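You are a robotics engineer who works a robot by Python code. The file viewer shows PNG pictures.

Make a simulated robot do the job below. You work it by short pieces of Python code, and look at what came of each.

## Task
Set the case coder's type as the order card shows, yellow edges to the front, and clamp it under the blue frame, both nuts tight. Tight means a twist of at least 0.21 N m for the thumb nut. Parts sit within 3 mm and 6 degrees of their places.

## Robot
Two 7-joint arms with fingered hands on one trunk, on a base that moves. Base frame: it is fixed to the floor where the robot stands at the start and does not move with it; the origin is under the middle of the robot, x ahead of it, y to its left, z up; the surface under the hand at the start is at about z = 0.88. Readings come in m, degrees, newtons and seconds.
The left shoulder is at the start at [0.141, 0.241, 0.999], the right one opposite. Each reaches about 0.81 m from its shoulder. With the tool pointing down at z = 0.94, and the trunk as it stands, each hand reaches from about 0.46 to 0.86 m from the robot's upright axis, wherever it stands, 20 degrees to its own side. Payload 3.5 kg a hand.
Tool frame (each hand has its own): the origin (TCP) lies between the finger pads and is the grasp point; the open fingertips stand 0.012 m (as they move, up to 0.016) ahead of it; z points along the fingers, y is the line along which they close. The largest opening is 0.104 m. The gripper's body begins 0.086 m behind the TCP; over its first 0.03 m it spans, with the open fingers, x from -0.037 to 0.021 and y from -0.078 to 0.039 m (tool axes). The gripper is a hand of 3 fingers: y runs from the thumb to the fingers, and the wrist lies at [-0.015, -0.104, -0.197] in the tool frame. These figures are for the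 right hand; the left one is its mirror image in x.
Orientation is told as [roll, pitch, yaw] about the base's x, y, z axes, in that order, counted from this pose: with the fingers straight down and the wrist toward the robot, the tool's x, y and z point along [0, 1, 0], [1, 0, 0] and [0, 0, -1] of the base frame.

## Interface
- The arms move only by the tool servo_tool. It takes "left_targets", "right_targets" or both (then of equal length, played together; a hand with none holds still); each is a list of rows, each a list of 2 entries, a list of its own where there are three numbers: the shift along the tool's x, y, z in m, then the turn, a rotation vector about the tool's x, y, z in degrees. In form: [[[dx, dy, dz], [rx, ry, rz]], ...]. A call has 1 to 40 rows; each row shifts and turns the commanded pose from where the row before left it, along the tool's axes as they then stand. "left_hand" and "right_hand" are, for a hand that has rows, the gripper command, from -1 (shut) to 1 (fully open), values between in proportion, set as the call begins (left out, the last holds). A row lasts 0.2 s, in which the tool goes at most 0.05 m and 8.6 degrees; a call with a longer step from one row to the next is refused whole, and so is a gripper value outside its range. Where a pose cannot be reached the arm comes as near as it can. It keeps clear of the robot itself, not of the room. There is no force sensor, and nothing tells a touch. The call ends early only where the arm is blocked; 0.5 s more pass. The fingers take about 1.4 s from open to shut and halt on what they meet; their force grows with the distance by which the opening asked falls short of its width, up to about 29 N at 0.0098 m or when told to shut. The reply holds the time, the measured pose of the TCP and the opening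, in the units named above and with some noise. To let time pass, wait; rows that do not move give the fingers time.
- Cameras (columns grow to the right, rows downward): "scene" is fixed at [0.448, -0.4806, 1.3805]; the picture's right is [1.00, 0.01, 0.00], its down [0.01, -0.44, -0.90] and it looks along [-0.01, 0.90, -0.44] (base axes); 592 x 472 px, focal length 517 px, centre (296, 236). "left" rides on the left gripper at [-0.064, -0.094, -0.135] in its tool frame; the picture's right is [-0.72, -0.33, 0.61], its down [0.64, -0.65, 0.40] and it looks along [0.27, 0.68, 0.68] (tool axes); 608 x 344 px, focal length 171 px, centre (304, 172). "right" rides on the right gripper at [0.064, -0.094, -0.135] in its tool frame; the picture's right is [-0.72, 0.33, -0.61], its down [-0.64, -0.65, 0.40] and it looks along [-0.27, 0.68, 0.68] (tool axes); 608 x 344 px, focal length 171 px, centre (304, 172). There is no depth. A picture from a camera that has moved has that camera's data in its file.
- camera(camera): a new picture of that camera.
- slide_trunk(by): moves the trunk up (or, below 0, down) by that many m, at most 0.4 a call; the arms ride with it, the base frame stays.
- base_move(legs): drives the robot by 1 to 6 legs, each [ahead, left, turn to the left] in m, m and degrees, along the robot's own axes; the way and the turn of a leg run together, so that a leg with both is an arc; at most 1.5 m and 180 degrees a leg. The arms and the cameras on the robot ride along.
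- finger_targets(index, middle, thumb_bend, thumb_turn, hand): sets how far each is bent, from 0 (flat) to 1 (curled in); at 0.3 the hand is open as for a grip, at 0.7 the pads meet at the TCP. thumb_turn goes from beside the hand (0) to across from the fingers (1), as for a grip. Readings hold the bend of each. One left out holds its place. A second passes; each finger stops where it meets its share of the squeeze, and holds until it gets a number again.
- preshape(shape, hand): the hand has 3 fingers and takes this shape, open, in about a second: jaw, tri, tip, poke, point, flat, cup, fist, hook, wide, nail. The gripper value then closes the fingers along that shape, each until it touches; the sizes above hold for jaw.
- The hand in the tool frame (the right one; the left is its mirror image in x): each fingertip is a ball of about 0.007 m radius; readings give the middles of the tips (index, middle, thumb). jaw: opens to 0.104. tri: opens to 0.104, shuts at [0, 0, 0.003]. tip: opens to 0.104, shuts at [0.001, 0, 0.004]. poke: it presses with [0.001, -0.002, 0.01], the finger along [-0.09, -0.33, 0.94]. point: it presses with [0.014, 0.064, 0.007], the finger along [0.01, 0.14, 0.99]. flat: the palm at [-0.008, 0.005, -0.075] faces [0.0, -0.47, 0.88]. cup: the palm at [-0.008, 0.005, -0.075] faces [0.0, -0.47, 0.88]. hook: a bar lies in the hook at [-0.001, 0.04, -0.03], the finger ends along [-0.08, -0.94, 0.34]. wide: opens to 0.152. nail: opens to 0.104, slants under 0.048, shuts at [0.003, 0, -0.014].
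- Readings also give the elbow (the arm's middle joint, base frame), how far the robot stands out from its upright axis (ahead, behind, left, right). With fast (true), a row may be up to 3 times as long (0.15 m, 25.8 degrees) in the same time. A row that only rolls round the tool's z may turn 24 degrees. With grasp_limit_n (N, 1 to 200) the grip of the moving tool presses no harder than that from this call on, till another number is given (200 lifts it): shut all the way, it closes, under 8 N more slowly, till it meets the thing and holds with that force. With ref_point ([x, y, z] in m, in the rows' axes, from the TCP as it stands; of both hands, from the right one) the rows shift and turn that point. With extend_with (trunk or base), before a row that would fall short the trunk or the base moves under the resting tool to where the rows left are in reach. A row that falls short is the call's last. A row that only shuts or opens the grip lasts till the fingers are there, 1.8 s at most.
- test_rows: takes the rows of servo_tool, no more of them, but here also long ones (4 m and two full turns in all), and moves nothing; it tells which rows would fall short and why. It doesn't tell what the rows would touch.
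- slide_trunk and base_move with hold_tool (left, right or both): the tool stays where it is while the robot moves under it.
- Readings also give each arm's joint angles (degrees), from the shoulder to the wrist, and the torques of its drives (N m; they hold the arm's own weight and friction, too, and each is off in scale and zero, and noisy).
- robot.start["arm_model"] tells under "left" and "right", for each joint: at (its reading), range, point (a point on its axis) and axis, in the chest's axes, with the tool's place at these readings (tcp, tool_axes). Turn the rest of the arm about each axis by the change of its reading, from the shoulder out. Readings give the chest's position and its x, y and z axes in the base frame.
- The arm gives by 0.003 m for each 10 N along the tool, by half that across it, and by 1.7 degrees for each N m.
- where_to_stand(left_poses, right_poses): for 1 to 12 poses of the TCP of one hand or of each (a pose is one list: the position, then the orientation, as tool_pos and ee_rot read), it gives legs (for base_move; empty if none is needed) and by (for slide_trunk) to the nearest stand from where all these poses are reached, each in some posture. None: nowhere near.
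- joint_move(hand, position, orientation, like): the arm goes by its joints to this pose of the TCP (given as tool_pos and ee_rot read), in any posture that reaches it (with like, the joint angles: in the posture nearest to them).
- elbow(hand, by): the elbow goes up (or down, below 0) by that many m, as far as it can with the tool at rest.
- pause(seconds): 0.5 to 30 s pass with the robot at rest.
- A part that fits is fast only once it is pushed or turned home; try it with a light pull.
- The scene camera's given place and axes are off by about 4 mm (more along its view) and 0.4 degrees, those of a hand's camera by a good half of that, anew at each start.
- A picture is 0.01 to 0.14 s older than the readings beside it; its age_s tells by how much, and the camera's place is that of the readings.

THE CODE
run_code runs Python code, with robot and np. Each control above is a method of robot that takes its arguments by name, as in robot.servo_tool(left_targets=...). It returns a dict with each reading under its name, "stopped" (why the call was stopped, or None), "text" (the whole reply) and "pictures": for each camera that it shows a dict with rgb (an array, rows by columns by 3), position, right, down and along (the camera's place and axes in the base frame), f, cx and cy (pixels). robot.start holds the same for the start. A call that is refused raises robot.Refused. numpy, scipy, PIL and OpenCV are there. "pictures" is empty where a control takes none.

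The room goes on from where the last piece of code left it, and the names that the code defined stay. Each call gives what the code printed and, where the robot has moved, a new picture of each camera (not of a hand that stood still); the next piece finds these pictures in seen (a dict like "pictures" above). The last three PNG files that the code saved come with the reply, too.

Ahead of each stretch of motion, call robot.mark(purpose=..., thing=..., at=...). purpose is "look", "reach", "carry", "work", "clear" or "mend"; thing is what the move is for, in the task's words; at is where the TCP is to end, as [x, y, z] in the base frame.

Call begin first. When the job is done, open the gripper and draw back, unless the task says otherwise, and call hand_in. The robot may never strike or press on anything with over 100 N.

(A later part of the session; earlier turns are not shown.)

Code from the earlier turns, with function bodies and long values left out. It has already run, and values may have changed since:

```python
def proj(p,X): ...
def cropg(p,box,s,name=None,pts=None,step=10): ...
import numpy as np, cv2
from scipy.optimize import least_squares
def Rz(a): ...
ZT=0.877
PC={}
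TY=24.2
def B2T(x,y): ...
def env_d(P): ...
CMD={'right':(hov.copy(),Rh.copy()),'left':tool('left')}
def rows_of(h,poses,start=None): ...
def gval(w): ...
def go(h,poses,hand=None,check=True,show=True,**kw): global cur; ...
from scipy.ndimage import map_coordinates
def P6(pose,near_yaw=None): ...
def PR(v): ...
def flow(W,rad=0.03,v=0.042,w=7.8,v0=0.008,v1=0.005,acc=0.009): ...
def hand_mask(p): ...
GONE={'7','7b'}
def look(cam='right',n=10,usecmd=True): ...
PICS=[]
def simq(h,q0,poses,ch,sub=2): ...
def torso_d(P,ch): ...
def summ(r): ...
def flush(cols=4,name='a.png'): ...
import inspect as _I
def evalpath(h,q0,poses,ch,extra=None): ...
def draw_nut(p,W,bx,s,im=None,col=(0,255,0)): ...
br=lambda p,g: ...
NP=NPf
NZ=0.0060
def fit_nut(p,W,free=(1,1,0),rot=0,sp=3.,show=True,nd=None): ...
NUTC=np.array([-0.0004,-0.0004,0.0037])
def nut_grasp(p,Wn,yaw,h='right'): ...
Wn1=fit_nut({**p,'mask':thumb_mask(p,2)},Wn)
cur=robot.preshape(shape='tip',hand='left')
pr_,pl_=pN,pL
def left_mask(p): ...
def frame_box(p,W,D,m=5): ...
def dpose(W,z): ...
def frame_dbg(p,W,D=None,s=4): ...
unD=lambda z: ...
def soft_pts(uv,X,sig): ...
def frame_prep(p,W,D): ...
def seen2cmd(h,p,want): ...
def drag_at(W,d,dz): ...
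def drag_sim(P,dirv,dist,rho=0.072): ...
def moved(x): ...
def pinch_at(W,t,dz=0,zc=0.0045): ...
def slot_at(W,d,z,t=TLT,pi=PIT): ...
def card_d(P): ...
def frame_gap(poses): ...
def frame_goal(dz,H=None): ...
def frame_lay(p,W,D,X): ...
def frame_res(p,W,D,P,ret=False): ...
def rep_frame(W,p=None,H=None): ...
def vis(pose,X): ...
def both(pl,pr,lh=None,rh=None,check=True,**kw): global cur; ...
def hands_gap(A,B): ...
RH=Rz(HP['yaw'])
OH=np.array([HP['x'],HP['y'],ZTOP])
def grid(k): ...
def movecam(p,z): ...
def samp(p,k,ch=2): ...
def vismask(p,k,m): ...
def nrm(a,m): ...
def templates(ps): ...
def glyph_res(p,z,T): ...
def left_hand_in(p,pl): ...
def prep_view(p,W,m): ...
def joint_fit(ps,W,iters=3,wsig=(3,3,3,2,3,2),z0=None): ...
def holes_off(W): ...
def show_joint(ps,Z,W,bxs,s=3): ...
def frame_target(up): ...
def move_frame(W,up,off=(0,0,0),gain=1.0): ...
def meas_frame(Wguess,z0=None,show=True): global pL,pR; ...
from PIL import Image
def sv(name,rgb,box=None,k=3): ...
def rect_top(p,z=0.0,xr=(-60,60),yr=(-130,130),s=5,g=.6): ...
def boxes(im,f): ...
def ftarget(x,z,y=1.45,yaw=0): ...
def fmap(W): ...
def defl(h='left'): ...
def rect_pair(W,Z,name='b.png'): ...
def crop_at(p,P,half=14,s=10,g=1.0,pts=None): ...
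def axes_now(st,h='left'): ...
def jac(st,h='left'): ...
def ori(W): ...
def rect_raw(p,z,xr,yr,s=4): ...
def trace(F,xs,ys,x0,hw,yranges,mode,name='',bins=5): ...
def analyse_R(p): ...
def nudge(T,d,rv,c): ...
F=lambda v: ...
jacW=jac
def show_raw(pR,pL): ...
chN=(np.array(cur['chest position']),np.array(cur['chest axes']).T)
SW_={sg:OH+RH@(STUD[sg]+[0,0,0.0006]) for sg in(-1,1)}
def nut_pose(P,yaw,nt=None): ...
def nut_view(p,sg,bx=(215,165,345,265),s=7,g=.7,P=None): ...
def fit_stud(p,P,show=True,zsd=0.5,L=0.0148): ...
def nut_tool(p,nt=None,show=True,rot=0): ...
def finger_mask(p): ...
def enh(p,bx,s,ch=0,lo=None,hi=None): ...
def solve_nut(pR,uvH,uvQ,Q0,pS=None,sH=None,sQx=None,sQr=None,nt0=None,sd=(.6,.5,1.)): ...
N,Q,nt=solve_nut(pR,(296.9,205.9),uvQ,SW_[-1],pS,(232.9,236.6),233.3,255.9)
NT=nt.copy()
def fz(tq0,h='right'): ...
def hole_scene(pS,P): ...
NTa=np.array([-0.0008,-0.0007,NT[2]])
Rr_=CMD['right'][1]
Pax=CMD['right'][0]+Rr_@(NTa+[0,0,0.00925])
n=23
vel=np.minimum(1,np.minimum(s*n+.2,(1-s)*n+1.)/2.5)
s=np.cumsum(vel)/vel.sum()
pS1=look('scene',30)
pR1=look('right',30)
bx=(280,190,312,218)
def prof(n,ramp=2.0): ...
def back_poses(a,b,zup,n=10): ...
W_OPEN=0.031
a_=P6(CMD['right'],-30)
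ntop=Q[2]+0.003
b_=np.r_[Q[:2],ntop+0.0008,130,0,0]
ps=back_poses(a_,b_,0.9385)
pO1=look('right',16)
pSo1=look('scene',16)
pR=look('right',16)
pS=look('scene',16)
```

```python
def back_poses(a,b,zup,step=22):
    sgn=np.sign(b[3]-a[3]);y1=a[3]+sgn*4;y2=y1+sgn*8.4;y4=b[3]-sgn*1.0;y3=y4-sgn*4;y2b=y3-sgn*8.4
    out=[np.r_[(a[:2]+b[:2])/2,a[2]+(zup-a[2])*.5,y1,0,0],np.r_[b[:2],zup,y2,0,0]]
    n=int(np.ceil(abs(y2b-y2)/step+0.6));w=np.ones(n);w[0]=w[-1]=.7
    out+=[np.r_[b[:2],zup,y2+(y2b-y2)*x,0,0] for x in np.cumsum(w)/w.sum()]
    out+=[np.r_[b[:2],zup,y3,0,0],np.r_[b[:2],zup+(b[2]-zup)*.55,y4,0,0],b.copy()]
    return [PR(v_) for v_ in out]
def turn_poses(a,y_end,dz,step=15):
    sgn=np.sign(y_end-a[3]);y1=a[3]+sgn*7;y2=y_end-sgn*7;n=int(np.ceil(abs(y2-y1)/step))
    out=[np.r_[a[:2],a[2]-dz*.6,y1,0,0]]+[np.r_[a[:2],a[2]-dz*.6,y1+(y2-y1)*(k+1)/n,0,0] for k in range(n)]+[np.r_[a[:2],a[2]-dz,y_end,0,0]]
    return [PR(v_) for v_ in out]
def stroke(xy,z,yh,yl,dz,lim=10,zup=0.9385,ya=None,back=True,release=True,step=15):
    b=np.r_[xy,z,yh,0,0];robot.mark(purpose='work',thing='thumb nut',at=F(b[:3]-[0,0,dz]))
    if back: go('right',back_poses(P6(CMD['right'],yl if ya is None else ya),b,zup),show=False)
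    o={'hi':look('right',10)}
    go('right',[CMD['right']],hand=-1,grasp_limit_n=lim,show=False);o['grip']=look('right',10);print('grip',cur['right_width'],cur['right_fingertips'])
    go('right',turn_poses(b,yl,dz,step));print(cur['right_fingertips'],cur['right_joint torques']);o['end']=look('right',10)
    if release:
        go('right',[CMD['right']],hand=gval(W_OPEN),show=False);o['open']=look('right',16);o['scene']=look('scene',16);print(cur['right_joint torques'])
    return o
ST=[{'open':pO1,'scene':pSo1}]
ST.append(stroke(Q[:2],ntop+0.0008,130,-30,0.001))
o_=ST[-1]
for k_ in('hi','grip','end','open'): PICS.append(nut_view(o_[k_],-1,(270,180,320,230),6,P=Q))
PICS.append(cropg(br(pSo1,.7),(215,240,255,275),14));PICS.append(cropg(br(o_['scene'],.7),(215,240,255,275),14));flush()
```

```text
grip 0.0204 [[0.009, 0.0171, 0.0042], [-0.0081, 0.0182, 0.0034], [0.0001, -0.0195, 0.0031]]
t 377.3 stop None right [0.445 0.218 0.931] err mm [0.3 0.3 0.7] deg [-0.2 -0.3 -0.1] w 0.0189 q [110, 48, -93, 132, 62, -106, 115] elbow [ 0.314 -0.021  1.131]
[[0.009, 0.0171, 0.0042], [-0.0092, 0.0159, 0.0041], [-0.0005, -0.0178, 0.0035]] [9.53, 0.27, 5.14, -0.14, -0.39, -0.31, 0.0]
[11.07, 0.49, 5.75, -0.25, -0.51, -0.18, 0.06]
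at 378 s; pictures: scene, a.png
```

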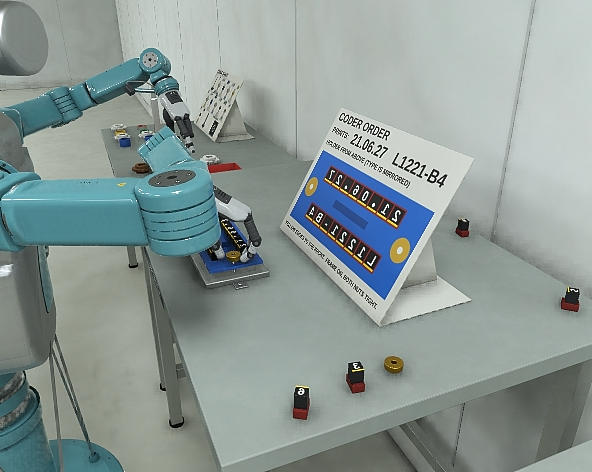

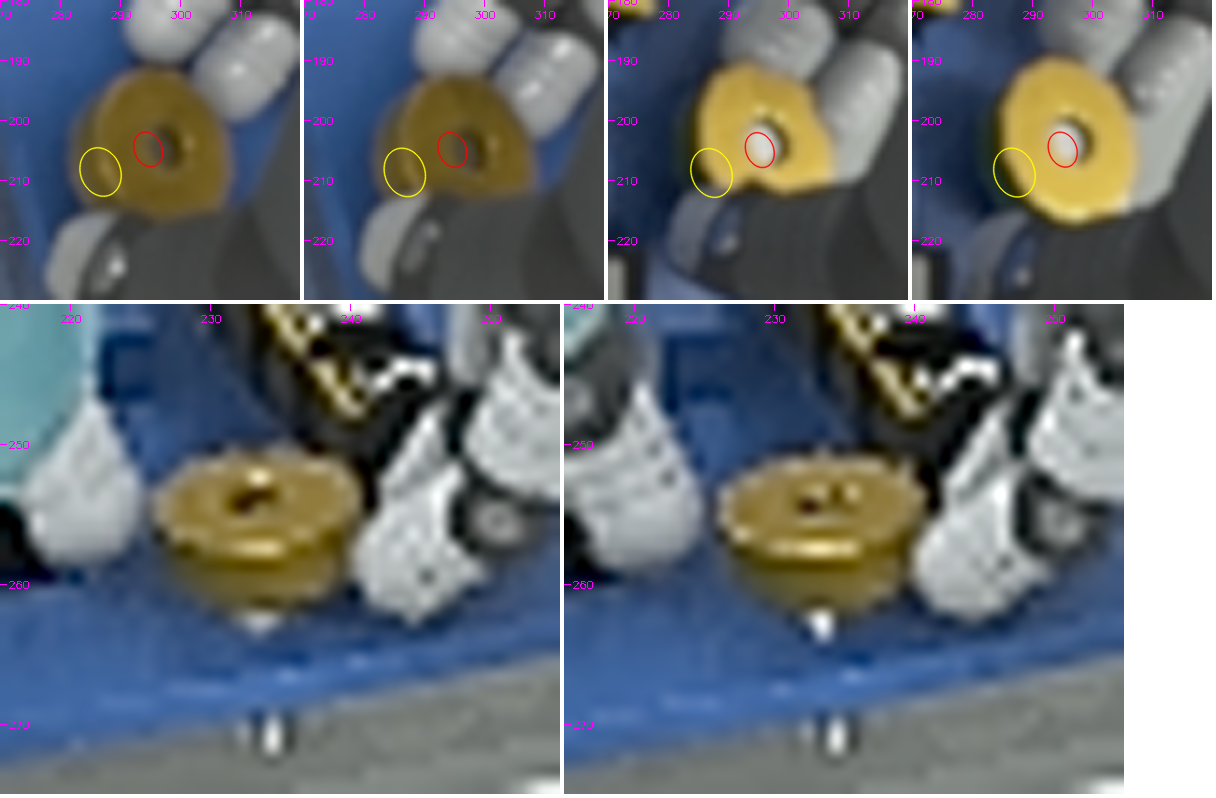

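```python
def shift_of(A,B,m,x0=(0,0)):
    yy,xx=np.nonzero(m);a=A[yy,xx]
    def f(z):
        b=map_coordinates(B,[yy+z[1]-10,xx+z[0]-10],order=3);M=np.c_[b,np.ones_like(b)];return M@np.linalg.lstsq(M,a,rcond=None)[0]-a
    r=least_squares(f,np.array(x0)+10.,diff_step=0.002);return r.x-10
def rect_m(sh,b): m=np.zeros(sh[:2],bool);m[b[1]:b[3],b[0]:b[2]]=1;return m
def chroma(p): I=p['rgb'].astype(float);return I[...,0]-I[...,2]
def gauge(o1,o2):
    s=shift_of(chroma(o1['scene']),chroma(o2['scene']),rect_m((472,592),(227,248,239,261)))
    A,B=o1['open'],o2['open'];n=shift_of(chroma(A),chroma(B),rect_m((344,608),(281,186,304,214))&~rect_m((344,608),(290,198,302,211)))
    g1=shift_of(A['rgb'][...,1].astype(float),B['rgb'][...,1].astype(float),rect_m((344,608),(238,160,280,187)))
    g2=shift_of(A['rgb'][...,1].astype(float),B['rgb'][...,1].astype(float),rect_m((344,608),(232,219,276,250)))
    st=(g1+g2)/2;d=proj(A,Q-[0,0,.001])-proj(A,Q);print('scene px',s.round(2),'-> %.2f mm'%(s[1]/.485),'| hand: nut',n.round(2),'static',g1.round(2),g2.round(2),'-> %.2f mm'%((n-st)@d/(d@d)))
gauge(ST[0],ST[1])
```

```text
scene px [0.03 0.17] -> 0.35 mm | hand: nut [ 0.25 -0.5 ] static [ 0.6  -0.49] [ 0.86 -0.88] -> 0.82 mm
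at 378 s; pictures: none, as the robot has not moved
```

```python
zg=ntop+0.0008-0.00056
for i_ in range(4):
    ST.append(stroke(Q[:2],zg,130,-30,0.0006));zg-=0.00056;gauge(ST[0],ST[-1])
    if cur['stopped']: break
for o_ in ST[-4:]: PICS.append(nut_view(o_['open'],-1,(270,180,320,230),6,P=Q))
PICS.append(cropg(br(pSo1,.7),(215,240,255,275),14));PICS.append(cropg(br(o_['scene'],.7),(215,240,255,275),14));flush()
```

```text
grip 0.0231 [[0.0091, 0.0161, 0.0037], [-0.0075, 0.0173, 0.0047], [0.0006, -0.0188, 0.0027]]
t 385.2 stop None right [0.446 0.219 0.931] err mm [0.6 1.6 1.4] deg [ 0.1 -0.4  0. ] w 0.0217 q [112, 48, -95, 132, 63, -105, 115] elbow [ 0.313 -0.018  1.136]
[[0.0098, 0.0152, 0.0031], [-0.0096, 0.0156, 0.0036], [0.0014, -0.0176, 0.0019]] [9.38, 1.86, 3.9, -1.04, 0.04, -1.44, -0.13]
[10.67, -0.26, 6.03, -0.53, -0.48, -0.1, 0.02]
scene px [-0.01  0.42] -> 0.87 mm | hand: nut [-0.65 -0.08] static [-0.29 -0.62] [-0.07 -0.46] -> 0.98 mm
grip 0.0222 [[0.0076, 0.0179, 0.0039], [-0.0088, 0.0168, 0.0037], [-0.001, -0.0183, 0.0029]]
t 393.5 stop None right [0.445 0.218 0.93 ] err mm [ 0.3 -0.3  0.6] deg [-0.3 -0.3  0.2] w 0.0213 q [112, 48, -95, 132, 62, -105, 115] elbow [ 0.311 -0.021  1.138]
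[[0.0081, 0.0169, 0.0035], [-0.0096, 0.0152, 0.0039], [0.0006, -0.0181, 0.0019]] [10.57, 0.71, 5.16, -0.26, -0.28, -0.37, 0.04]
[10.92, 0.4, 5.8, -0.18, -0.48, -0.18, 0.05]
scene px [-0.06  0.73] -> 1.50 mm | hand: nut [-0.38 -0.06] static [ 0.77 -0.58] [ 0.85 -0.87] -> 2.15 mm
grip 0.0214 [[0.0084, 0.0167, 0.0032], [-0.0085, 0.0165, 0.0037], [0.0012, -0.0197, 0.0026]]
t 401.9 stop None right [0.447 0.22  0.931] err mm [1.4 2.3 2. ] deg [ 0.5 -0.2  0.4] w 0.021 q [114, 49, -95, 133, 64, -104, 115] elbow [ 0.314 -0.021  1.136]
[[0.0082, 0.0139, 0.0023], [-0.0085, 0.0165, 0.0037], [0.0019, -0.0183, 0.0018]] [8.73, 0.88, 4.01, -0.7, 0.18, -1.06, -0.06]
[10.81, -0.52, 5.62, -0.5, -0.47, -0.11, 0.05]
scene px [0.   1.01] -> 2.09 mm | hand: nut [-0.29  0.01] static [ 0.58 -0.77] [ 1.28 -0.63] -> 2.22 mm
grip 0.0227 [[0.009, 0.0174, 0.004], [-0.0095, 0.0168, 0.0044], [-0.0001, -0.0185, 0.0015]]
t 410.2 stop None right [0.446 0.22  0.931] err mm [0.9 2.1 3.2] deg [ 0.5 -0.1  0.1] w 0.0217 q [113, 48, -95, 132, 64, -104, 116] elbow [ 0.311 -0.02   1.135]
[[0.0092, 0.0152, 0.0031], [-0.0095, 0.0168, 0.0044], [0.0017, -0.0181, 0.0026]] [8.81, 1.05, 3.72, -0.28, 0.41, -1.05, -0.1]
[10.74, -0.35, 5.43, -0.5, -0.5, -0.19, 0.05]
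scene px [0.11 1.19] -> 2.46 mm | hand: nut [-0.46 -0.22] static [ 0.71 -1.35] [ 1.08 -1.  ] -> 2.59 mm
at 412 s; pictures: scene, a.png
```

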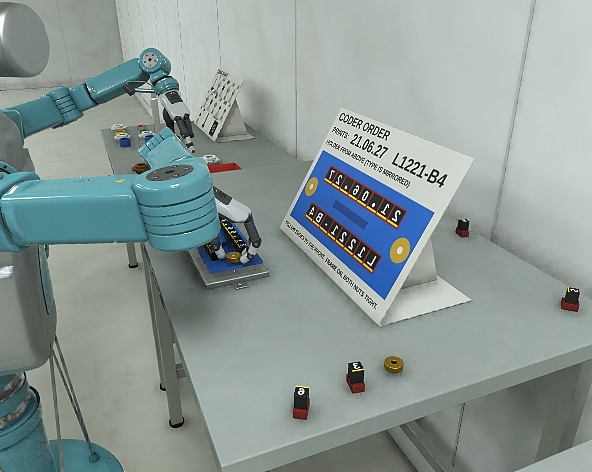

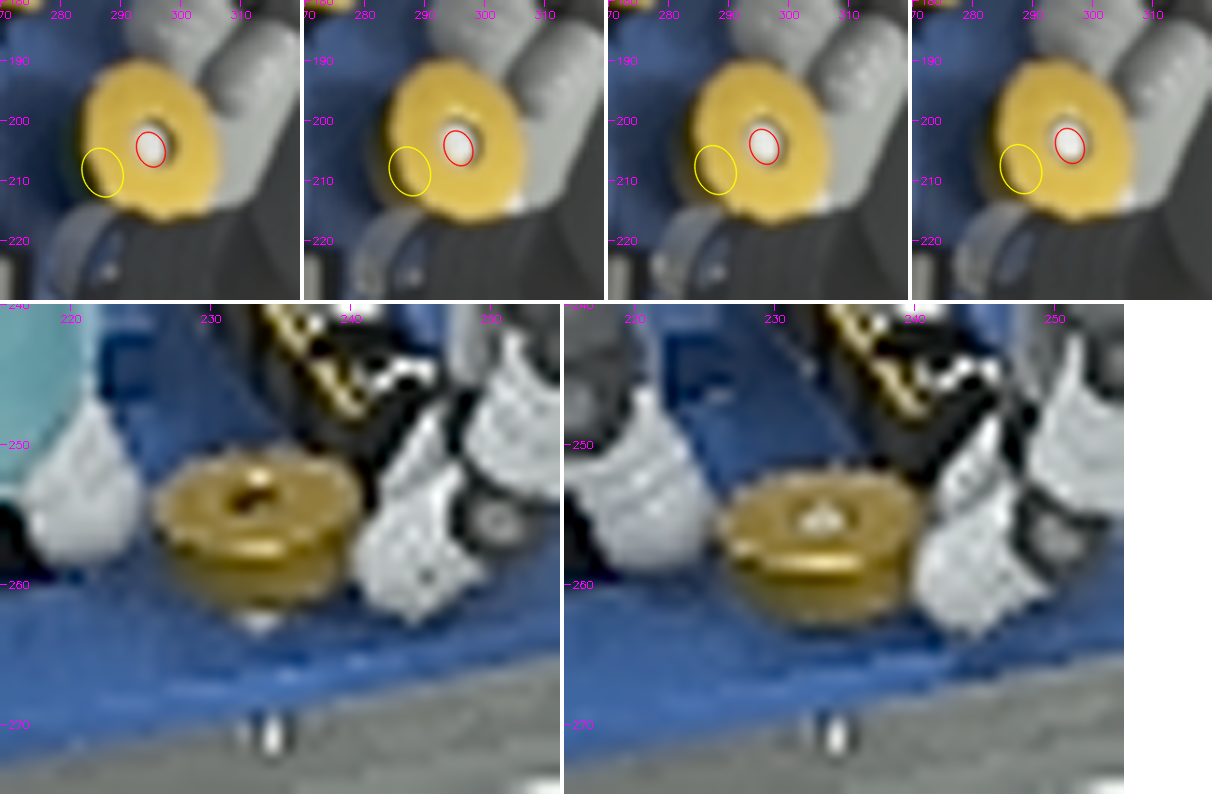

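```python
pLref=look('left',30)
Pe=OH+RH@np.array([[-52,127,-16],[52,127,-16],[-52,100,-16],[52,100,-16]])*1e-3;uv_=proj(pLref,Pe);print(uv_)
mL=np.zeros((344,608),np.uint8);cv2.fillConvexPoly(mL,np.int32(cv2.convexHull(np.float32(uv_))),1);mL=cv2.dilate(mL,np.ones((5,5),np.uint8))>0
def lift_left(p):
    s=shift_of(chroma(pLref),chroma(p),mL);d=proj(pLref,Pe.mean(0)+[0,0,.001])-proj(pLref,Pe.mean(0))
    s0=shift_of(pLref['rgb'][...,1].astype(float),p['rgb'][...,1].astype(float),rect_m((344,608),(215,55,275,110)))
    print('left end px',s.round(2),'card',s0.round(2),'-> up %.2f mm'%((s-s0)@d/(d@d)));return (s-s0)@d/(d@d)
print(zg)
for i_ in range(3):
    ST.append(stroke(Q[:2],zg+0.0005,130,-30,0.0003,step=12.5));zg-=0.00056;gauge(ST[0],ST[-1]);pl_=look('left',30)
    if lift_left(pl_)>0.5 or cur['stopped']: break
for o_ in ST[-3:]: PICS.append(nut_view(o_['open'],-1,(270,180,320,230),6,P=Q))
PICS.append(cropg(br(pl_,.7),(285,25,365,130),5));PICS.append(cropg(br(o_['scene'],.7),(215,240,255,275),14));flush()
```

```text
Traceback (most recent call last):
  File "code242", line 2, in <module>
    Pe=OH+RH@np.array([[-52,127,-16],[52,127,-16],[-52,100,-16],[52,100,-16]])*1e-3;uv_=proj(pLref,Pe);print(uv_)
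          ~~^~~~~~~~~~~~~~~~~~~~~~~~~~~~~~~~~~~~~~~~~~~~~~~~~~~~~~~~~~~~~~~~~~
ValueError: matmul: Input operand 1 has a mismatch in its core dimension 0, with gufunc signature (n?,k),(k,m?)->(n?,m?) (size 4 is different from 3)
at 412 s; pictures: none, as the robot has not moved
```

```python
Pe=OH+np.array([[-52,127,-16],[52,127,-16],[-52,100,-16],[52,100,-16]])*1e-3@RH.T;uv_=proj(pLref,Pe);print(uv_)
mL=np.zeros((344,608),np.uint8);cv2.fillConvexPoly(mL,np.int32(cv2.convexHull(np.float32(uv_))),1);mL=cv2.dilate(mL,np.ones((5,5),np.uint8))>0
def lift_left(p):
    s=shift_of(chroma(pLref),chroma(p),mL);d=proj(pLref,Pe.mean(0)+[0,0,.001])-proj(pLref,Pe.mean(0))
    s0=shift_of(pLref['rgb'][...,1].astype(float),p['rgb'][...,1].astype(float),rect_m((344,608),(215,55,275,110)))
    print('left end px',s.round(2),'card',s0.round(2),'-> up %.2f mm'%((s-s0)@d/(d@d)));return (s-s0)@d/(d@d)
lift_left(look('left',30))
for i_ in range(3):
    ST.append(stroke(Q[:2],zg+0.0005,130,-30,0.0003,step=12.5));zg-=0.00056;gauge(ST[0],ST[-1]);pl_=look('left',30)
    if lift_left(pl_)>0.5 or cur['stopped']: break
for o_ in ST[-3:]: PICS.append(nut_view(o_['open'],-1,(270,180,320,230),6,P=Q))
PICS.append(cropg(br(pl_,.7),(285,25,365,130),5));PICS.append(cropg(br(o_['scene'],.7),(215,240,255,275),14));flush()
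```

```text
[[341.6672  79.96  ]
 [306.0015 111.5059]
 [338.549   73.837 ]
 [304.5273 104.9993]]
left end px [ 0. -0.] card [-0.  0.] -> up 0.00 mm
grip 0.0232 [[0.0092, 0.0172, 0.003], [-0.0094, 0.0184, 0.0033], [0.0002, -0.017, 0.0035]]
t 418.5 stop None right [0.447 0.221 0.931] err mm [0.7 3.1 2.6] deg [ 0.4 -0.4  0.3] w 0.021 q [114, 48, -96, 133, 63, -104, 116] elbow [ 0.313 -0.02   1.14 ]
[[0.0077, 0.0145, 0.0038], [-0.0071, 0.0174, 0.0042], [0.0011, -0.0168, 0.0021]] [9.07, 1.27, 4.06, -0.41, 0.25, -1.06, -0.09]
[10.75, -0.3, 5.58, -0.61, -0.48, -0.17, 0.04]
scene px [0.12 1.5 ] -> 3.10 mm | hand: nut [-1.08 -0.02] static [ 0.71 -1.3 ] [ 0.8  -1.14] -> 3.44 mm
left end px [-0.03 -0.11] card [ 0. -0.] -> up 0.27 mm
grip 0.023 [[0.0088, 0.0165, 0.0035], [-0.0086, 0.0166, 0.0038], [-0.0008, -0.0196, 0.0021]]
t 427.2 stop None right [0.447 0.22  0.93 ] err mm [0.9 2.6 2.6] deg [ 0.7 -0.4  0.2] w 0.0205 q [114, 49, -96, 133, 64, -104, 116] elbow [ 0.315 -0.021  1.136]
[[0.0091, 0.0144, 0.0032], [-0.0084, 0.0168, 0.0045], [0.0003, -0.0178, 0.0029]] [8.53, 0.73, 3.02, -0.19, 0.54, -0.77, -0.11]
[10.57, -0.3, 5.92, -0.78, -0.46, -0.15, 0.05]
scene px [0.02 1.82] -> 3.75 mm | hand: nut [-0.14  0.13] static [ 1.65 -1.41] [ 2.06 -0.99] -> 3.76 mm
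left end px [-0.01  0.01] card [0.01 0.02] -> up 0.06 mm
grip 0.0201 [[0.0094, 0.0158, 0.0042], [-0.0098, 0.0169, 0.0041], [0.0003, -0.0191, 0.0033]]
t 435.7 stop None right [0.446 0.221 0.931] err mm [0.1 3.3 3.4] deg [ 0.9 -0.4  0. ] w 0.0177 q [114, 48, -96, 133, 64, -104, 116] elbow [ 0.315 -0.021  1.137]
[[0.0086, 0.0127, 0.0039], [-0.009, 0.0172, 0.0044], [0.0013, -0.0172, 0.0031]] [6.9, 1.2, 2.14, -0.11, 0.88, -1.36, -0.2]
[10.47, 0.84, 6.13, -0.23, -0.48, -0.11, 0.05]
scene px [0.02 2.06] -> 4.25 mm | hand: nut [-0.59  0.1 ] static [ 1.18 -1.47] [ 1.86 -0.79] -> 3.86 mm
left end px [-0.06 -0.06] card [0.01 0.03] -> up 0.30 mm
at 437 s; pictures: scene, a.png
```

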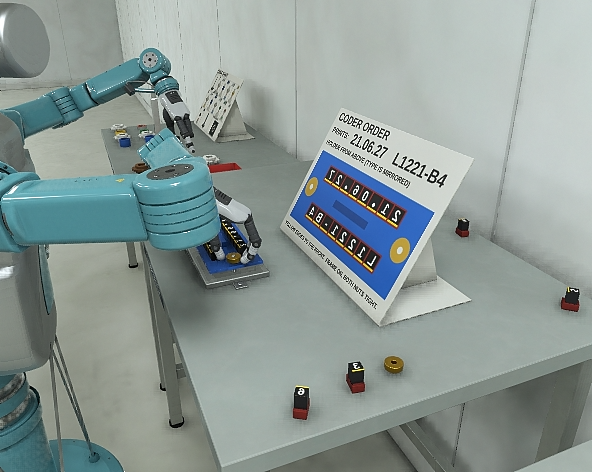

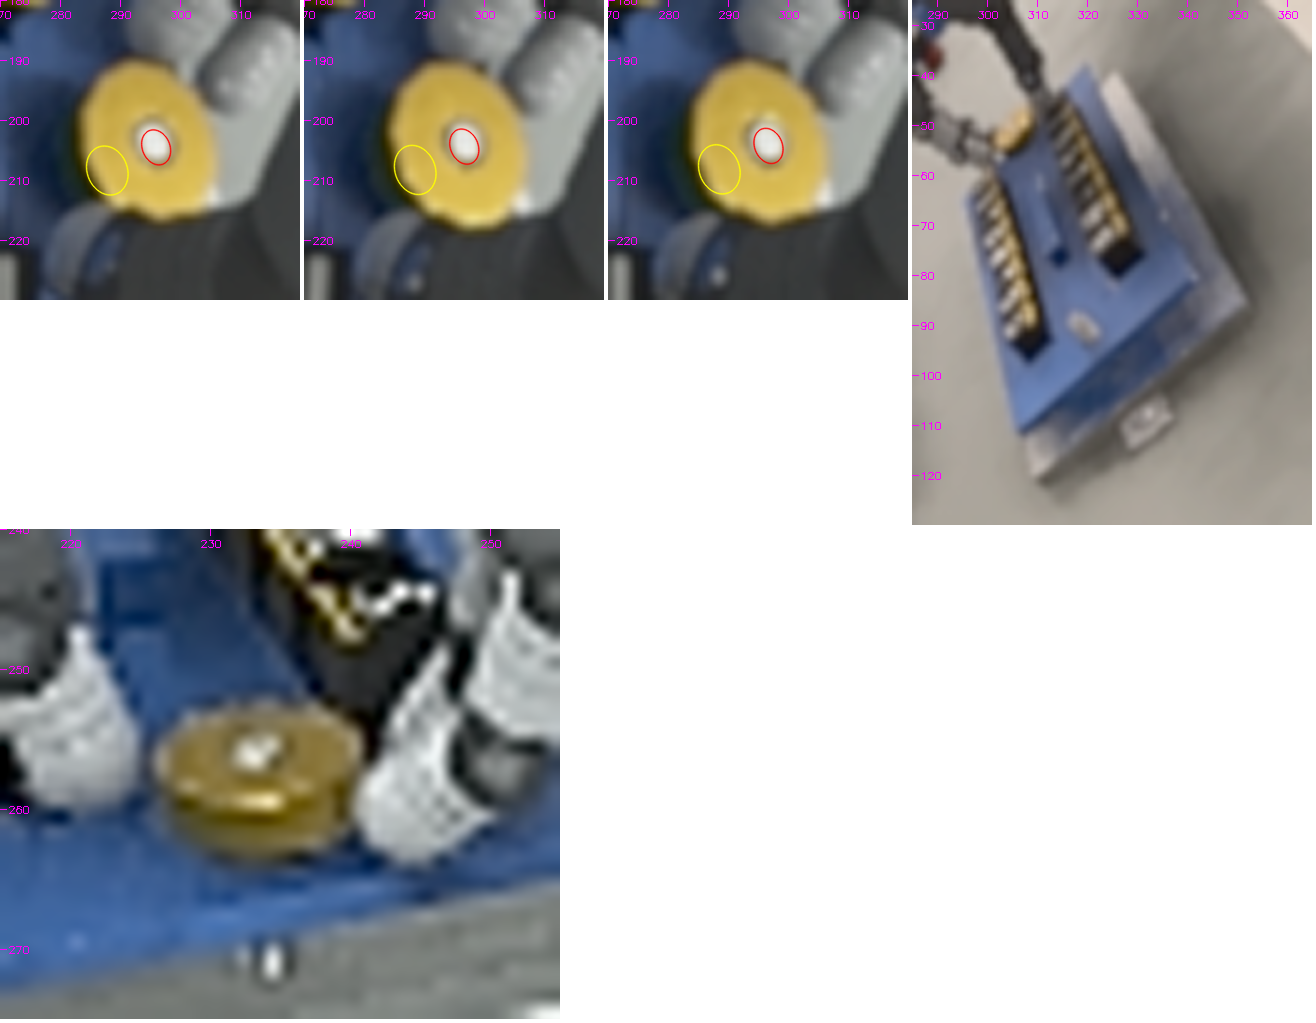

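```python
def wrench(st1,st0,P,h='right',show=True):
    ax,pt,tc=jacW(st1,h);Jm=np.c_[np.cross(ax,tc-pt),ax];d=-(np.array(st1[h+'_joint torques'])-st0[h+'_joint torques']);sd=np.array([.5,.5,.3,.3,.08,.06,.03])
    A=np.r_[Jm/sd[:,None],np.diag([1/20]*3+[1/1.]*3)];w=np.linalg.lstsq(A,np.r_[d/sd,np.zeros(6)],rcond=None)[0];cov=np.linalg.inv(A.T@A)
    if show: print('F',(w[:3]@Rz(TY)).round(1),'M',(w[3:]@Rz(TY)).round(2),'sd',np.sqrt(np.diag(cov)).round(2))
    return w
for o_ in ST[1:]:
    wrench(o_['end']['state'],o_['open']['state'],Q)
print('at grip')
for o_ in ST[1:]:
    wrench(o_['grip']['state'],o_['hi']['state'],Q);
print('hi err')
for o_ in ST[1:]:
    st=o_['hi']['state'];print(((np.array(st['right_tool_pos'])-Q)@Rz(TY)*1e3).round(1),((np.array(o_['grip']['state']['right_tool_pos'])-Q)@Rz(TY)*1e3).round(1),((np.array(o_['end']['state']['right_tool_pos'])-Q)@Rz(TY)*1e3).round(1),((np.array(o_['open']['state']['right_tool_pos'])-Q)@Rz(TY)*1e3).round(1))
o_=ST[-1]
for k_ in('hi','grip','end','open'): PICS.append(nut_view(o_[k_],-1,(255,170,325,240),5,P=Q))
flush()
```

```text
F [ 0.2 -0.6  2.7] M [0.34 0.17 0.1 ] sd [1.04 1.82 1.   0.36 0.24 0.2 ]
F [0.7 6.1 3.1] M [ 0.04 -0.05  0.11] sd [1.04 1.83 1.01 0.36 0.24 0.2 ]
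F [0.2 0.8 1.2] M [ 0.02 -0.04  0.06] sd [1.03 1.83 1.   0.36 0.24 0.2 ]
F [1.1 3.9 3.1] M [ 0.08 -0.12  0.16] sd [1.04 1.83 1.01 0.36 0.24 0.2 ]
F [2.6 4.3 2.7] M [-0.09 -0.11  0.05] sd [1.04 1.83 1.01 0.36 0.24 0.2 ]
F [2.6 4.9 2.4] M [-0.17  0.02 -0.02] sd [1.04 1.83 1.01 0.36 0.24 0.2 ]
F [3.  3.7 6.4] M [-0.04  0.24 -0.02] sd [1.04 1.83 1.01 0.36 0.24 0.2 ]
F [1.8 1.  8.8] M [ 1.09 -0.09  0.65] sd [1.04 1.83 1.01 0.36 0.24 0.2 ]
at grip
F [-3.5  0.7 -1.1] M [ 0.03 -0.62 -0.31] sd [1.53 1.48 0.77 0.3  0.3  0.19]
F [1.6 1.5 1. ] M [-0.55  0.45  0.38] sd [1.54 1.48 0.77 0.3  0.3  0.19]
F [2.2 1.3 1. ] M [-0.18  0.29  0.17] sd [1.53 1.47 0.76 0.3  0.31 0.19]
F [ 1.8  3.6 -1.4] M [-0.55  0.56  0.36] sd [1.54 1.48 0.76 0.3  0.31 0.19]
F [ 0.9  3.2 -0.9] M [-0.49  0.42  0.32] sd [1.54 1.48 0.76 0.3  0.31 0.19]
F [ 0.7  2.  -1.3] M [-0.44  0.31  0.29] sd [1.53 1.47 0.76 0.3  0.31 0.19]
F [ 1.2  0.2 -2.8] M [0.12 0.4  0.12] sd [1.54 1.47 0.76 0.3  0.31 0.19]
F [-1.3  1.1 -1. ] M [-0.05 -0.23 -0.06] sd [1.54 1.47 0.76 0.3  0.31 0.19]
hi err
[ 0.3 -0.   4. ] [-0.1 -0.   3.9] [0.3 0.1 3.5] [ 0.7 -2.   2.6]
[ 0.8 -0.4  4.1] [ 0.5 -0.4  3.9] [1.1 1.2 4. ] [ 0.2 -1.4  3.5]
[ 0.4 -1.2  3.6] [ 1.  -0.8  1.7] [ 0.1 -0.4  2.7] [ 0.1 -0.5  2.6]
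[ 1.7 -0.7  1.9] [ 1.3 -0.3  1.6] [2.2 1.5 3.5] [-0.5 -0.2  0.9]
[ 0.9 -0.   1.9] [1.3 0.  1.9] [1.6 1.5 4.1] [-0.  -0.7  0.6]
[0.1 0.7 2.7] [ 0.4 -0.9  1.9] [1.9 2.5 3.8] [ 0.5 -0.6  1.2]
[0.4 0.5 1.3] [-0.5 -0.2  1.2] [1.8 2.  3.2] [ 1.5 -0.6 -0.3]
[ 1.6 -0.2  1.5] [ 0.2 -0.7  0.6] [1.4 3.  3.5] [ 0.5 -0.4  0.4]
at 437 s; pictures: a.png
```

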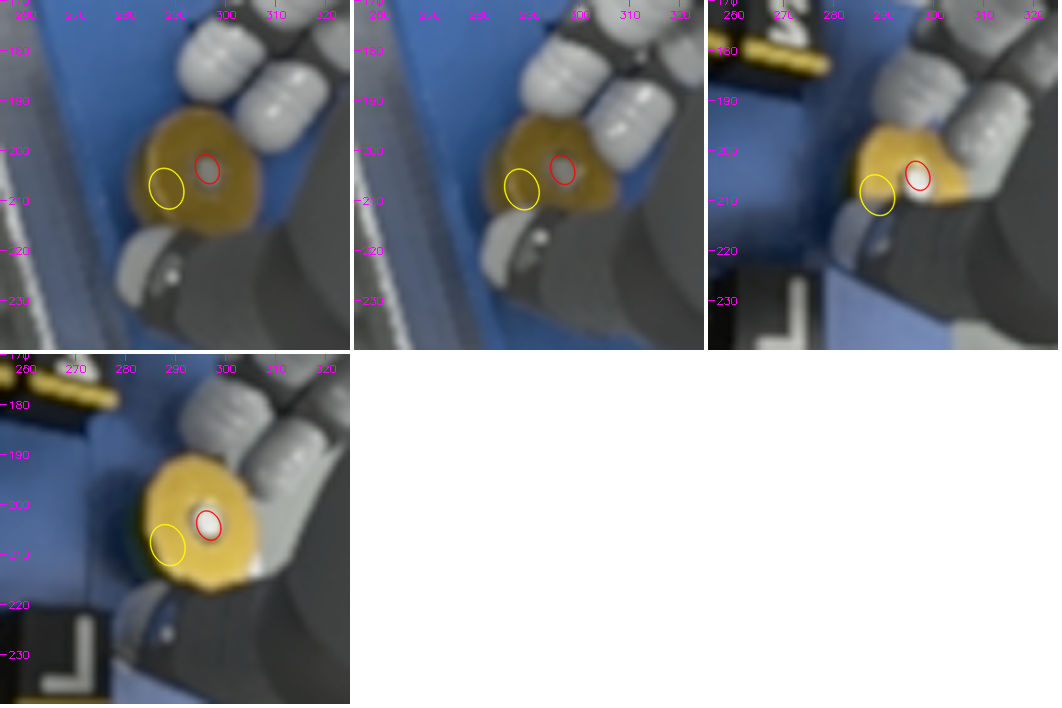

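```python
out=[]
for p_ in (ST[0]['open'],look('right',24)):
    im,f_=rect_top(p_,0.6,(-50,50),(-130,100));out.append(boxes(im,f_))
Image.fromarray(np.vstack(out)).save('b.png')
pS=look('scene',20)
PICS.append(cropg(br(pS1,.7),(208,225,268,275),11));PICS.append(cropg(br(pS,.7),(208,225,268,275),11));flush()
```

```text
at 437 s; pictures: b.png, a.png
```

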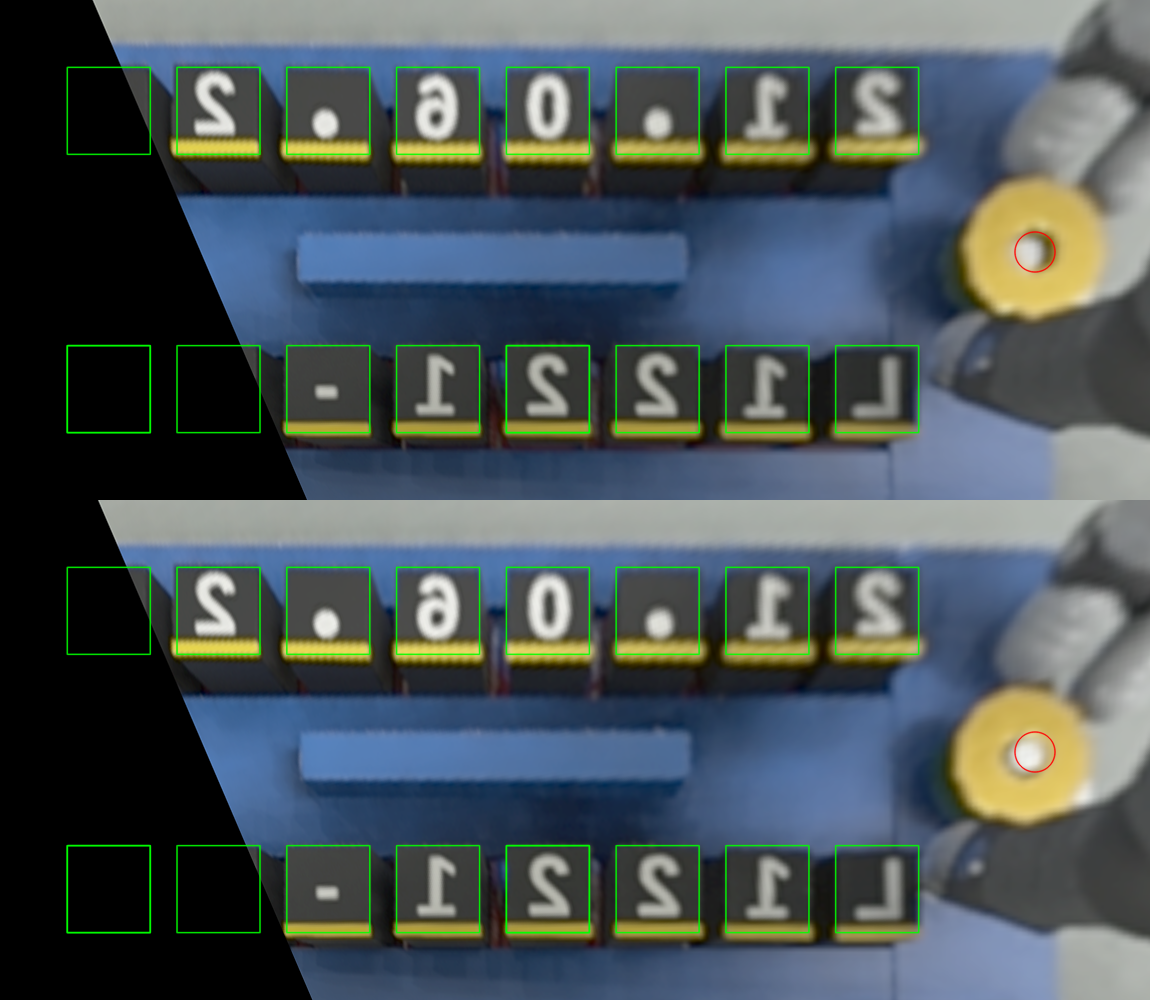

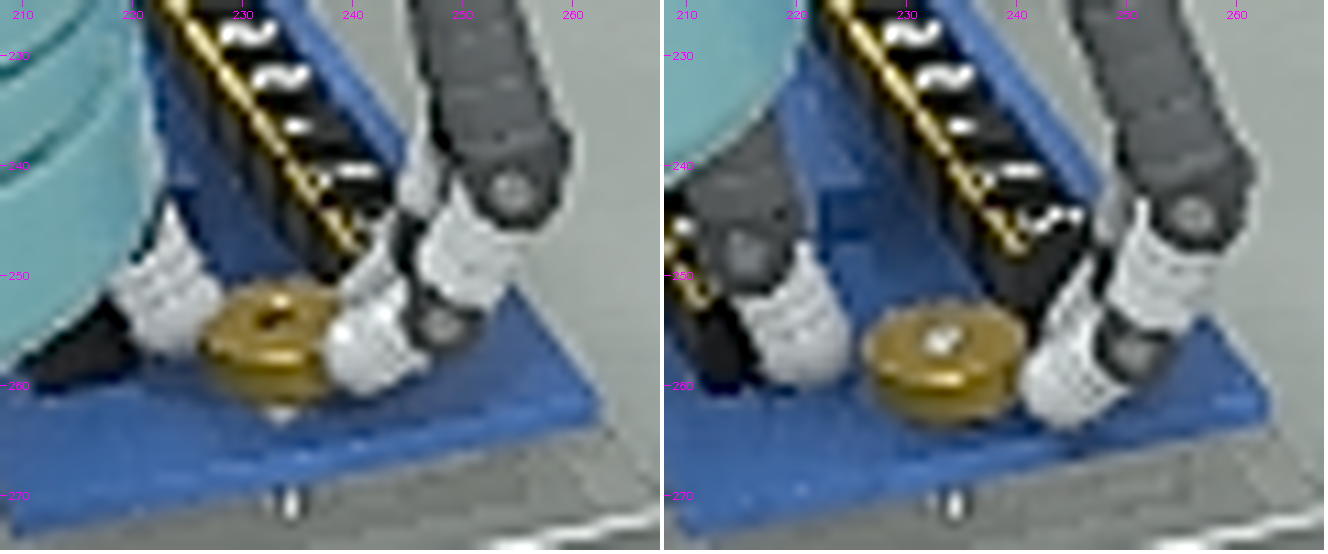

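```python
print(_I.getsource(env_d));print(type(PC), {k:(np.round(B2T(v['x'],v['y']),3) if isinstance(v,dict) else v) for k,v in PC.items() if k not in GONE} if isinstance(PC,dict) else PC)
print(GONE)
pS=look('scene',16)
Wn1=(np.r_[NP[1],ZT+NZ],np.eye(3));Wn1=fit_nut(pS,Wn1);print(Wn1[0],Wn1[0]@Rz(TY))
PICS.append(cropg(pS,(280,335,420,430),6));flush()
```

```text
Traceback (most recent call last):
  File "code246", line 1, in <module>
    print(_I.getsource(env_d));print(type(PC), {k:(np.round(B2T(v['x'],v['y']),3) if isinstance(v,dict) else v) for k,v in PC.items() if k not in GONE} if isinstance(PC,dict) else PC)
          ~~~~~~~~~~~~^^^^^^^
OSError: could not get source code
at 437 s; pictures: none, as the robot has not moved
```

```python
print(GONE);print(type(PC));print({k:v for k,v in PC.items() if k not in GONE} if isinstance(PC,dict) else PC)
pS=look('scene',16)
Wn1=(np.r_[NP[1],ZT+NZ],np.eye(3));Wn1=fit_nut(pS,Wn1);print(Wn1[0],Wn1[0]@Rz(TY))
PICS.append(cropg(pS,(280,335,420,430),6));flush()
```

```text
{'2c', '1c', '0', '.b', '.a', '7', '1b', '-', '1a', '2e', '2a', '4', '7b', '2b', 'L', '6', 'B'}
<class 'dict'>
{'3': array([  0.52  ,   0.0774, 103.6348]), '9': array([   0.4458,    0.0293, -100.781 ]), 'x': array([  0.8038,   0.5702, -77.6185]), '5': array([  0.9053,   0.2755, -21.9411])}
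nut fit change [0. 0. 0. 0. 0.] rms 0.0
[0.5793 0.1144 0.8887] [ 0.5752 -0.1331  0.8887]
at 437 s; pictures: a.png
```

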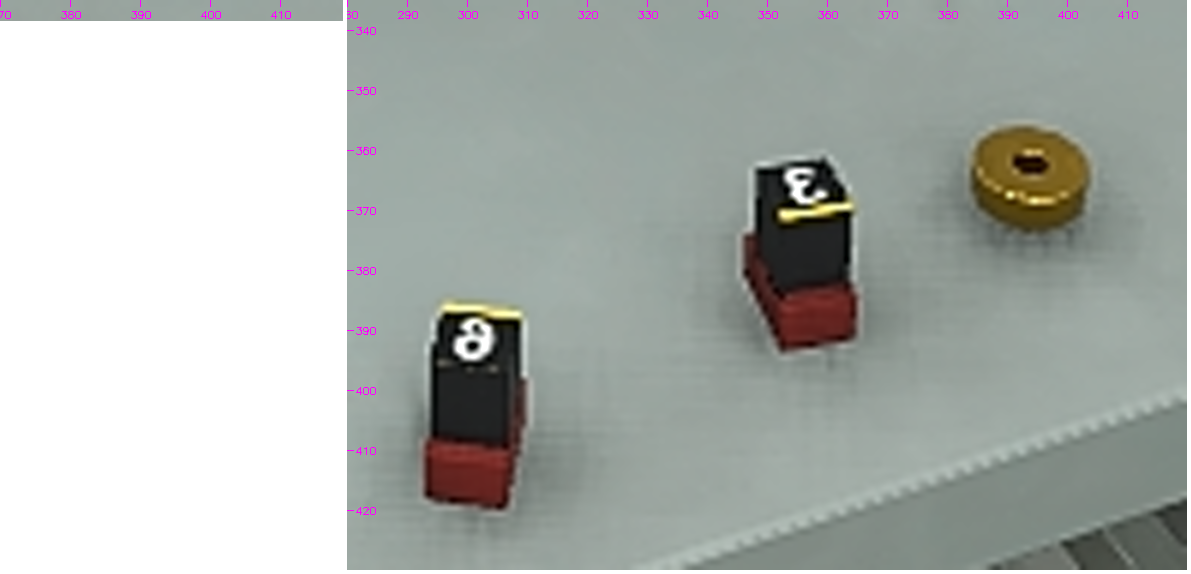

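```python
qR=np.array(cur['right_joint angles']);chN=(np.array(cur['chest position']),np.array(cur['chest axes']).T);a_=P6(CMD['right'],-30)
for y_ in(20,40,60,80):
    hov=np.r_[NP[1],0.925,y_,0,0]
    ps=flow([a_,a_+[0,0,0.045,0,0,0],np.r_[NP[1]+(a_[:2]-NP[1])*.12,0.965,y_,0,0],hov],rad=[0.025,0.04]);r=evalpath('right',qR,ps,chN);print(y_,summ(r))
    g_=np.r_[NP[1],0.8965,y_,0,0]
    for yh in(150,165):
        h2=nut_pose(SW_[1]+[0,0,0.028],yh);ps2=flow([g_,g_+[0,0,0.085,0,0,0],h2+[0,0,0.012,0,0,0],h2],rad=[0.05,0.03]);r2=evalpath('right',r['q'],ps2,chN);print('   ',yh,summ(r2))
    ys_=np.arange(165,-46,-15);o_,S_=simq('right',r2['q'],[PR(np.r_[SW_[1][:2],0.93,y,0,0]) for y in ys_],chN)
    if y_==60:
        for y,row in zip(ys_,o_): print(y,row[:7].round(0),'E',(row[7:10]@Rz(TY)).round(2),'W',(row[10:13]@Rz(TY)).round(2),'torso',torso_d(row[None,7:10],chN).round(3),torso_d(row[None,10:13],chN).round(3))
```

```text
20 arm 128 hand 60 self 162 margin 9(j6) err 0.0 rows 14 dq 18 q [108, 74, -93, 58, 110, -61, -35]
    150 arm 124 hand 63 self 221 margin 18(j6) err 0.0 rows 22 dq 6 q [108, 9, -86, 62, 130, -97, -87]
    165 arm 124 hand 63 self 199 margin 7(j6) err 0.0 rows 24 dq 6 q [109, 2, -86, 53, 129, -107, -102]
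40 arm 128 hand 58 self 162 margin 9(j6) err 0.0 rows 15 dq 19 q [106, 63, -90, 34, 122, -77, -67]
    150 arm 121 hand 61 self 220 margin 18(j6) err 0.0 rows 20 dq 10 q [109, 9, -87, 62, 130, -96, -87]
    165 arm 121 hand 61 self 199 margin 8(j6) err 0.0 rows 21 dq 8 q [109, 2, -87, 53, 129, -107, -102]
60 arm 130 hand 61 self 163 margin -17(j4) err 92.0 rows 17 dq 25 q [107, 41, -88, -3, 124, -106, -104]
    150 arm 129 hand 58 self 42 margin -69(j4) err 126.0 rows 19 dq 25 q [111, -39, -88, -39, 114, -126, -135]
    165 arm 129 hand 58 self 51 margin -64(j4) err 126.0 rows 19 dq 25 q [111, -37, -89, -30, 112, -129, -144]
165 [ 106.  -38.  -90.  -31.  110. -125. -146.] E [0.28 0.39 1.11] W [0.55 0.42 1.13] torso [0.115] [0.382]
150 [ 107.  -40.  -88.  -40.  113. -122. -137.] E [0.27 0.4  1.11] W [0.55 0.4  1.13] torso [0.106] [0.375]
135 [ 108.  -42.  -87.  -49.  115. -118. -129.] E [0.26 0.41 1.12] W [0.53 0.37 1.13] torso [0.094] [0.363]
120 [ 109.  -46.  -85.  -59.  118. -113. -121.] E [0.24 0.42 1.12] W [0.52 0.35 1.13] torso [0.08] [0.347]
105 [ 110.  -49.  -84.  -67.  120. -107. -112.] E [0.23 0.43 1.12] W [0.49 0.34 1.13] torso [0.064] [0.326]
90 [ 111.  -53.  -84.  -76.  122. -101. -103.] E [0.21 0.44 1.12] W [0.47 0.33 1.13] torso [0.047] [0.301]
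75 [111. -58. -84. -83. 123. -94. -92.] E [0.18 0.45 1.12] W [0.44 0.33 1.13] torso [0.028] [0.275]
60 [112. -63. -84. -88. 123. -85. -80.] E [0.16 0.46 1.12] W [0.41 0.34 1.13] torso [0.007] [0.248]
45 [112. -69. -85. -92. 120. -76. -66.] E [0.13 0.46 1.11] W [0.39 0.35 1.13] torso [-0.014] [0.223]
30 [112. -74. -85. -93. 114. -68. -49.] E [0.11 0.47 1.11] W [0.37 0.37 1.13] torso [-0.033] [0.201]
15 [111. -78. -86. -92. 105. -61. -28.] E [0.08 0.47 1.11] W [0.35 0.39 1.13] torso [-0.046] [0.186]
0 [111. -80. -87. -89.  92. -58.  -5.] E [0.07 0.47 1.1 ] W [0.35 0.42 1.13] torso [-0.054] [0.179]
-15 [110. -81. -88. -85.  78. -60.  19.] E [0.07 0.47 1.1 ] W [0.35 0.45 1.13] torso [-0.056] [0.181]
-30 [109. -80. -89. -78.  67. -66.  41.] E [0.07 0.47 1.1 ] W [0.35 0.47 1.13] torso [-0.053] [0.192]
-45 [108. -77. -90. -70.  59. -75.  60.] E [0.09 0.47 1.1 ] W [0.37 0.5  1.13] torso [-0.044] [0.211]
80 arm 133 hand 67 self 162 margin -21(j4) err 211.2 rows 20 dq 29 q [131, 29, -98, -7, 94, -127, -129]
    150 arm 79 hand 61 self 218 margin -6(j4) err 155.4 rows 19 dq 36 q [95, 5, -59, 62, 107, -110, -80]
    165 arm 121 hand 61 self 41 margin -61(j4) err 155.4 rows 19 dq 46 q [119, -35, -57, -30, 84, -122, -145]
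at 437 s; pictures: none, as the robot has not moved
```

```python
hov=np.r_[NP[1],0.922,20,0,0]
ps=flow([a_,a_+[0,0,0.045,0,0,0],np.r_[NP[1]+(a_[:2]-NP[1])*.08,0.965,20,0,0],hov],rad=[0.022,0.035],v=0.036,v0=0.006);r=evalpath('right',qR,ps,chN);print(summ(r))
print(np.array([p_[0]@Rz(TY) for p_ in ps[:5]]).round(3))
robot.mark(purpose='reach',thing='thumb nut',at=F(np.r_[NP[1],0.8965]))
go('right',ps[:2]+ps[2:],hand=gval(0.036))
pR=look('right',16);pS=look('scene',8)
pm_={**pR,'mask':hand_mask(pR)}
Wn1=fit_nut(pm_,(np.r_[NP[1],ZT+NZ],np.eye(3)));print(Wn1[0]);flush()
```

```text
arm 127 hand 61 self 162 margin 9(j6) err 0.0 rows 15 dq 16 q [108, 74, -93, 58, 111, -61, -35]
[[0.445 0.218 0.938]
 [0.445 0.218 0.957]
 [0.452 0.199 0.972]
 [0.464 0.166 0.971]
 [0.476 0.133 0.97 ]]
t 440.3 stop None right [ 0.575 -0.133  0.923] err mm [-0.2 -0.2  1. ] deg [ 0.1 -0.4 -0.5] w 0.0329 q [103, 74, -87, 58, 109, -61, -35] elbow [ 0.215 -0.105  1.109]
nut fit change [-2.44 -0.37  0.    0.    0.  ] rms 3.0
[0.5768 0.114  0.8887]
at 440 s; pictures: scene, right, a.png
```

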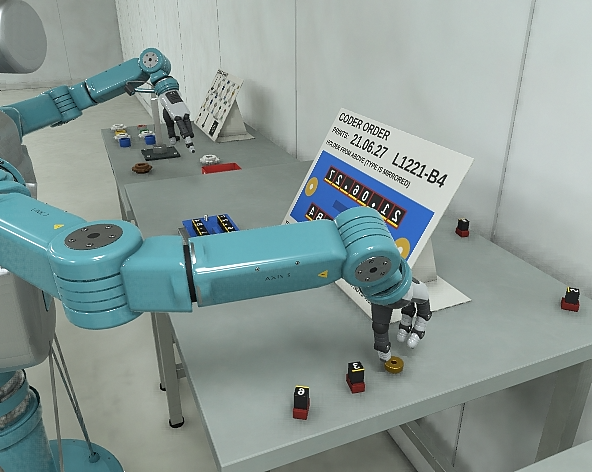

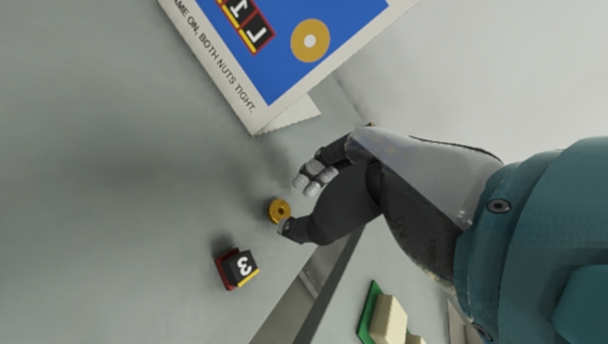

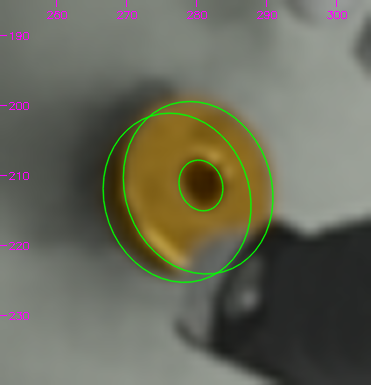

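```python
g=nut_grasp(pR,Wn1,20);g=PR(np.r_[g[0],20,0,0]);print(g[0])
a_=P6(CMD['right'],20);g6=P6(g,20)
robot.mark(purpose='reach',thing='thumb nut',at=F(g[0]))
go('right',flow([a_,np.r_[g6[:2],g6[2]+0.014,g6[3:]],g6],rad=0.008,v=0.012,v0=0.005,v1=0.003,acc=0.005))
go('right',[CMD['right']],hand=-1,grasp_limit_n=10);print(cur['right_fingertips'])
pR=look('right',16);pS=look('scene',8)
Wq=(pR['tp']+pR['tR']@(NUTC+[0,0,0.00325]),np.eye(3));PICS.append(draw_nut(br(pR,.7),Wq,(265,175,325,235),10));PICS.append(cropg(pS,(360,325,430,385),10));flush()
```

```text
[0.5767 0.1147 0.8958]
t 441.6 stop None right [ 0.574 -0.133  0.898] err mm [ 1.4 -0.6  2.1] deg [-0.1 -0.4 -0.1] w 0.0329 q [99, 74, -88, 59, 110, -57, -36] elbow [ 0.211 -0.105  1.102]
t 442.7 stop None right [ 0.574 -0.133  0.898] err mm [ 1.4 -0.5  1.9] deg [-0.  -0.3 -0.1] w 0.0198 q [99, 74, -88, 59, 110, -57, -36] elbow [ 0.211 -0.105  1.102]
[[0.0091, 0.0175, 0.0041], [-0.0091, 0.0178, 0.0041], [-0.0004, -0.0165, 0.0027]]
at 443 s; pictures: scene, right, a.png
```

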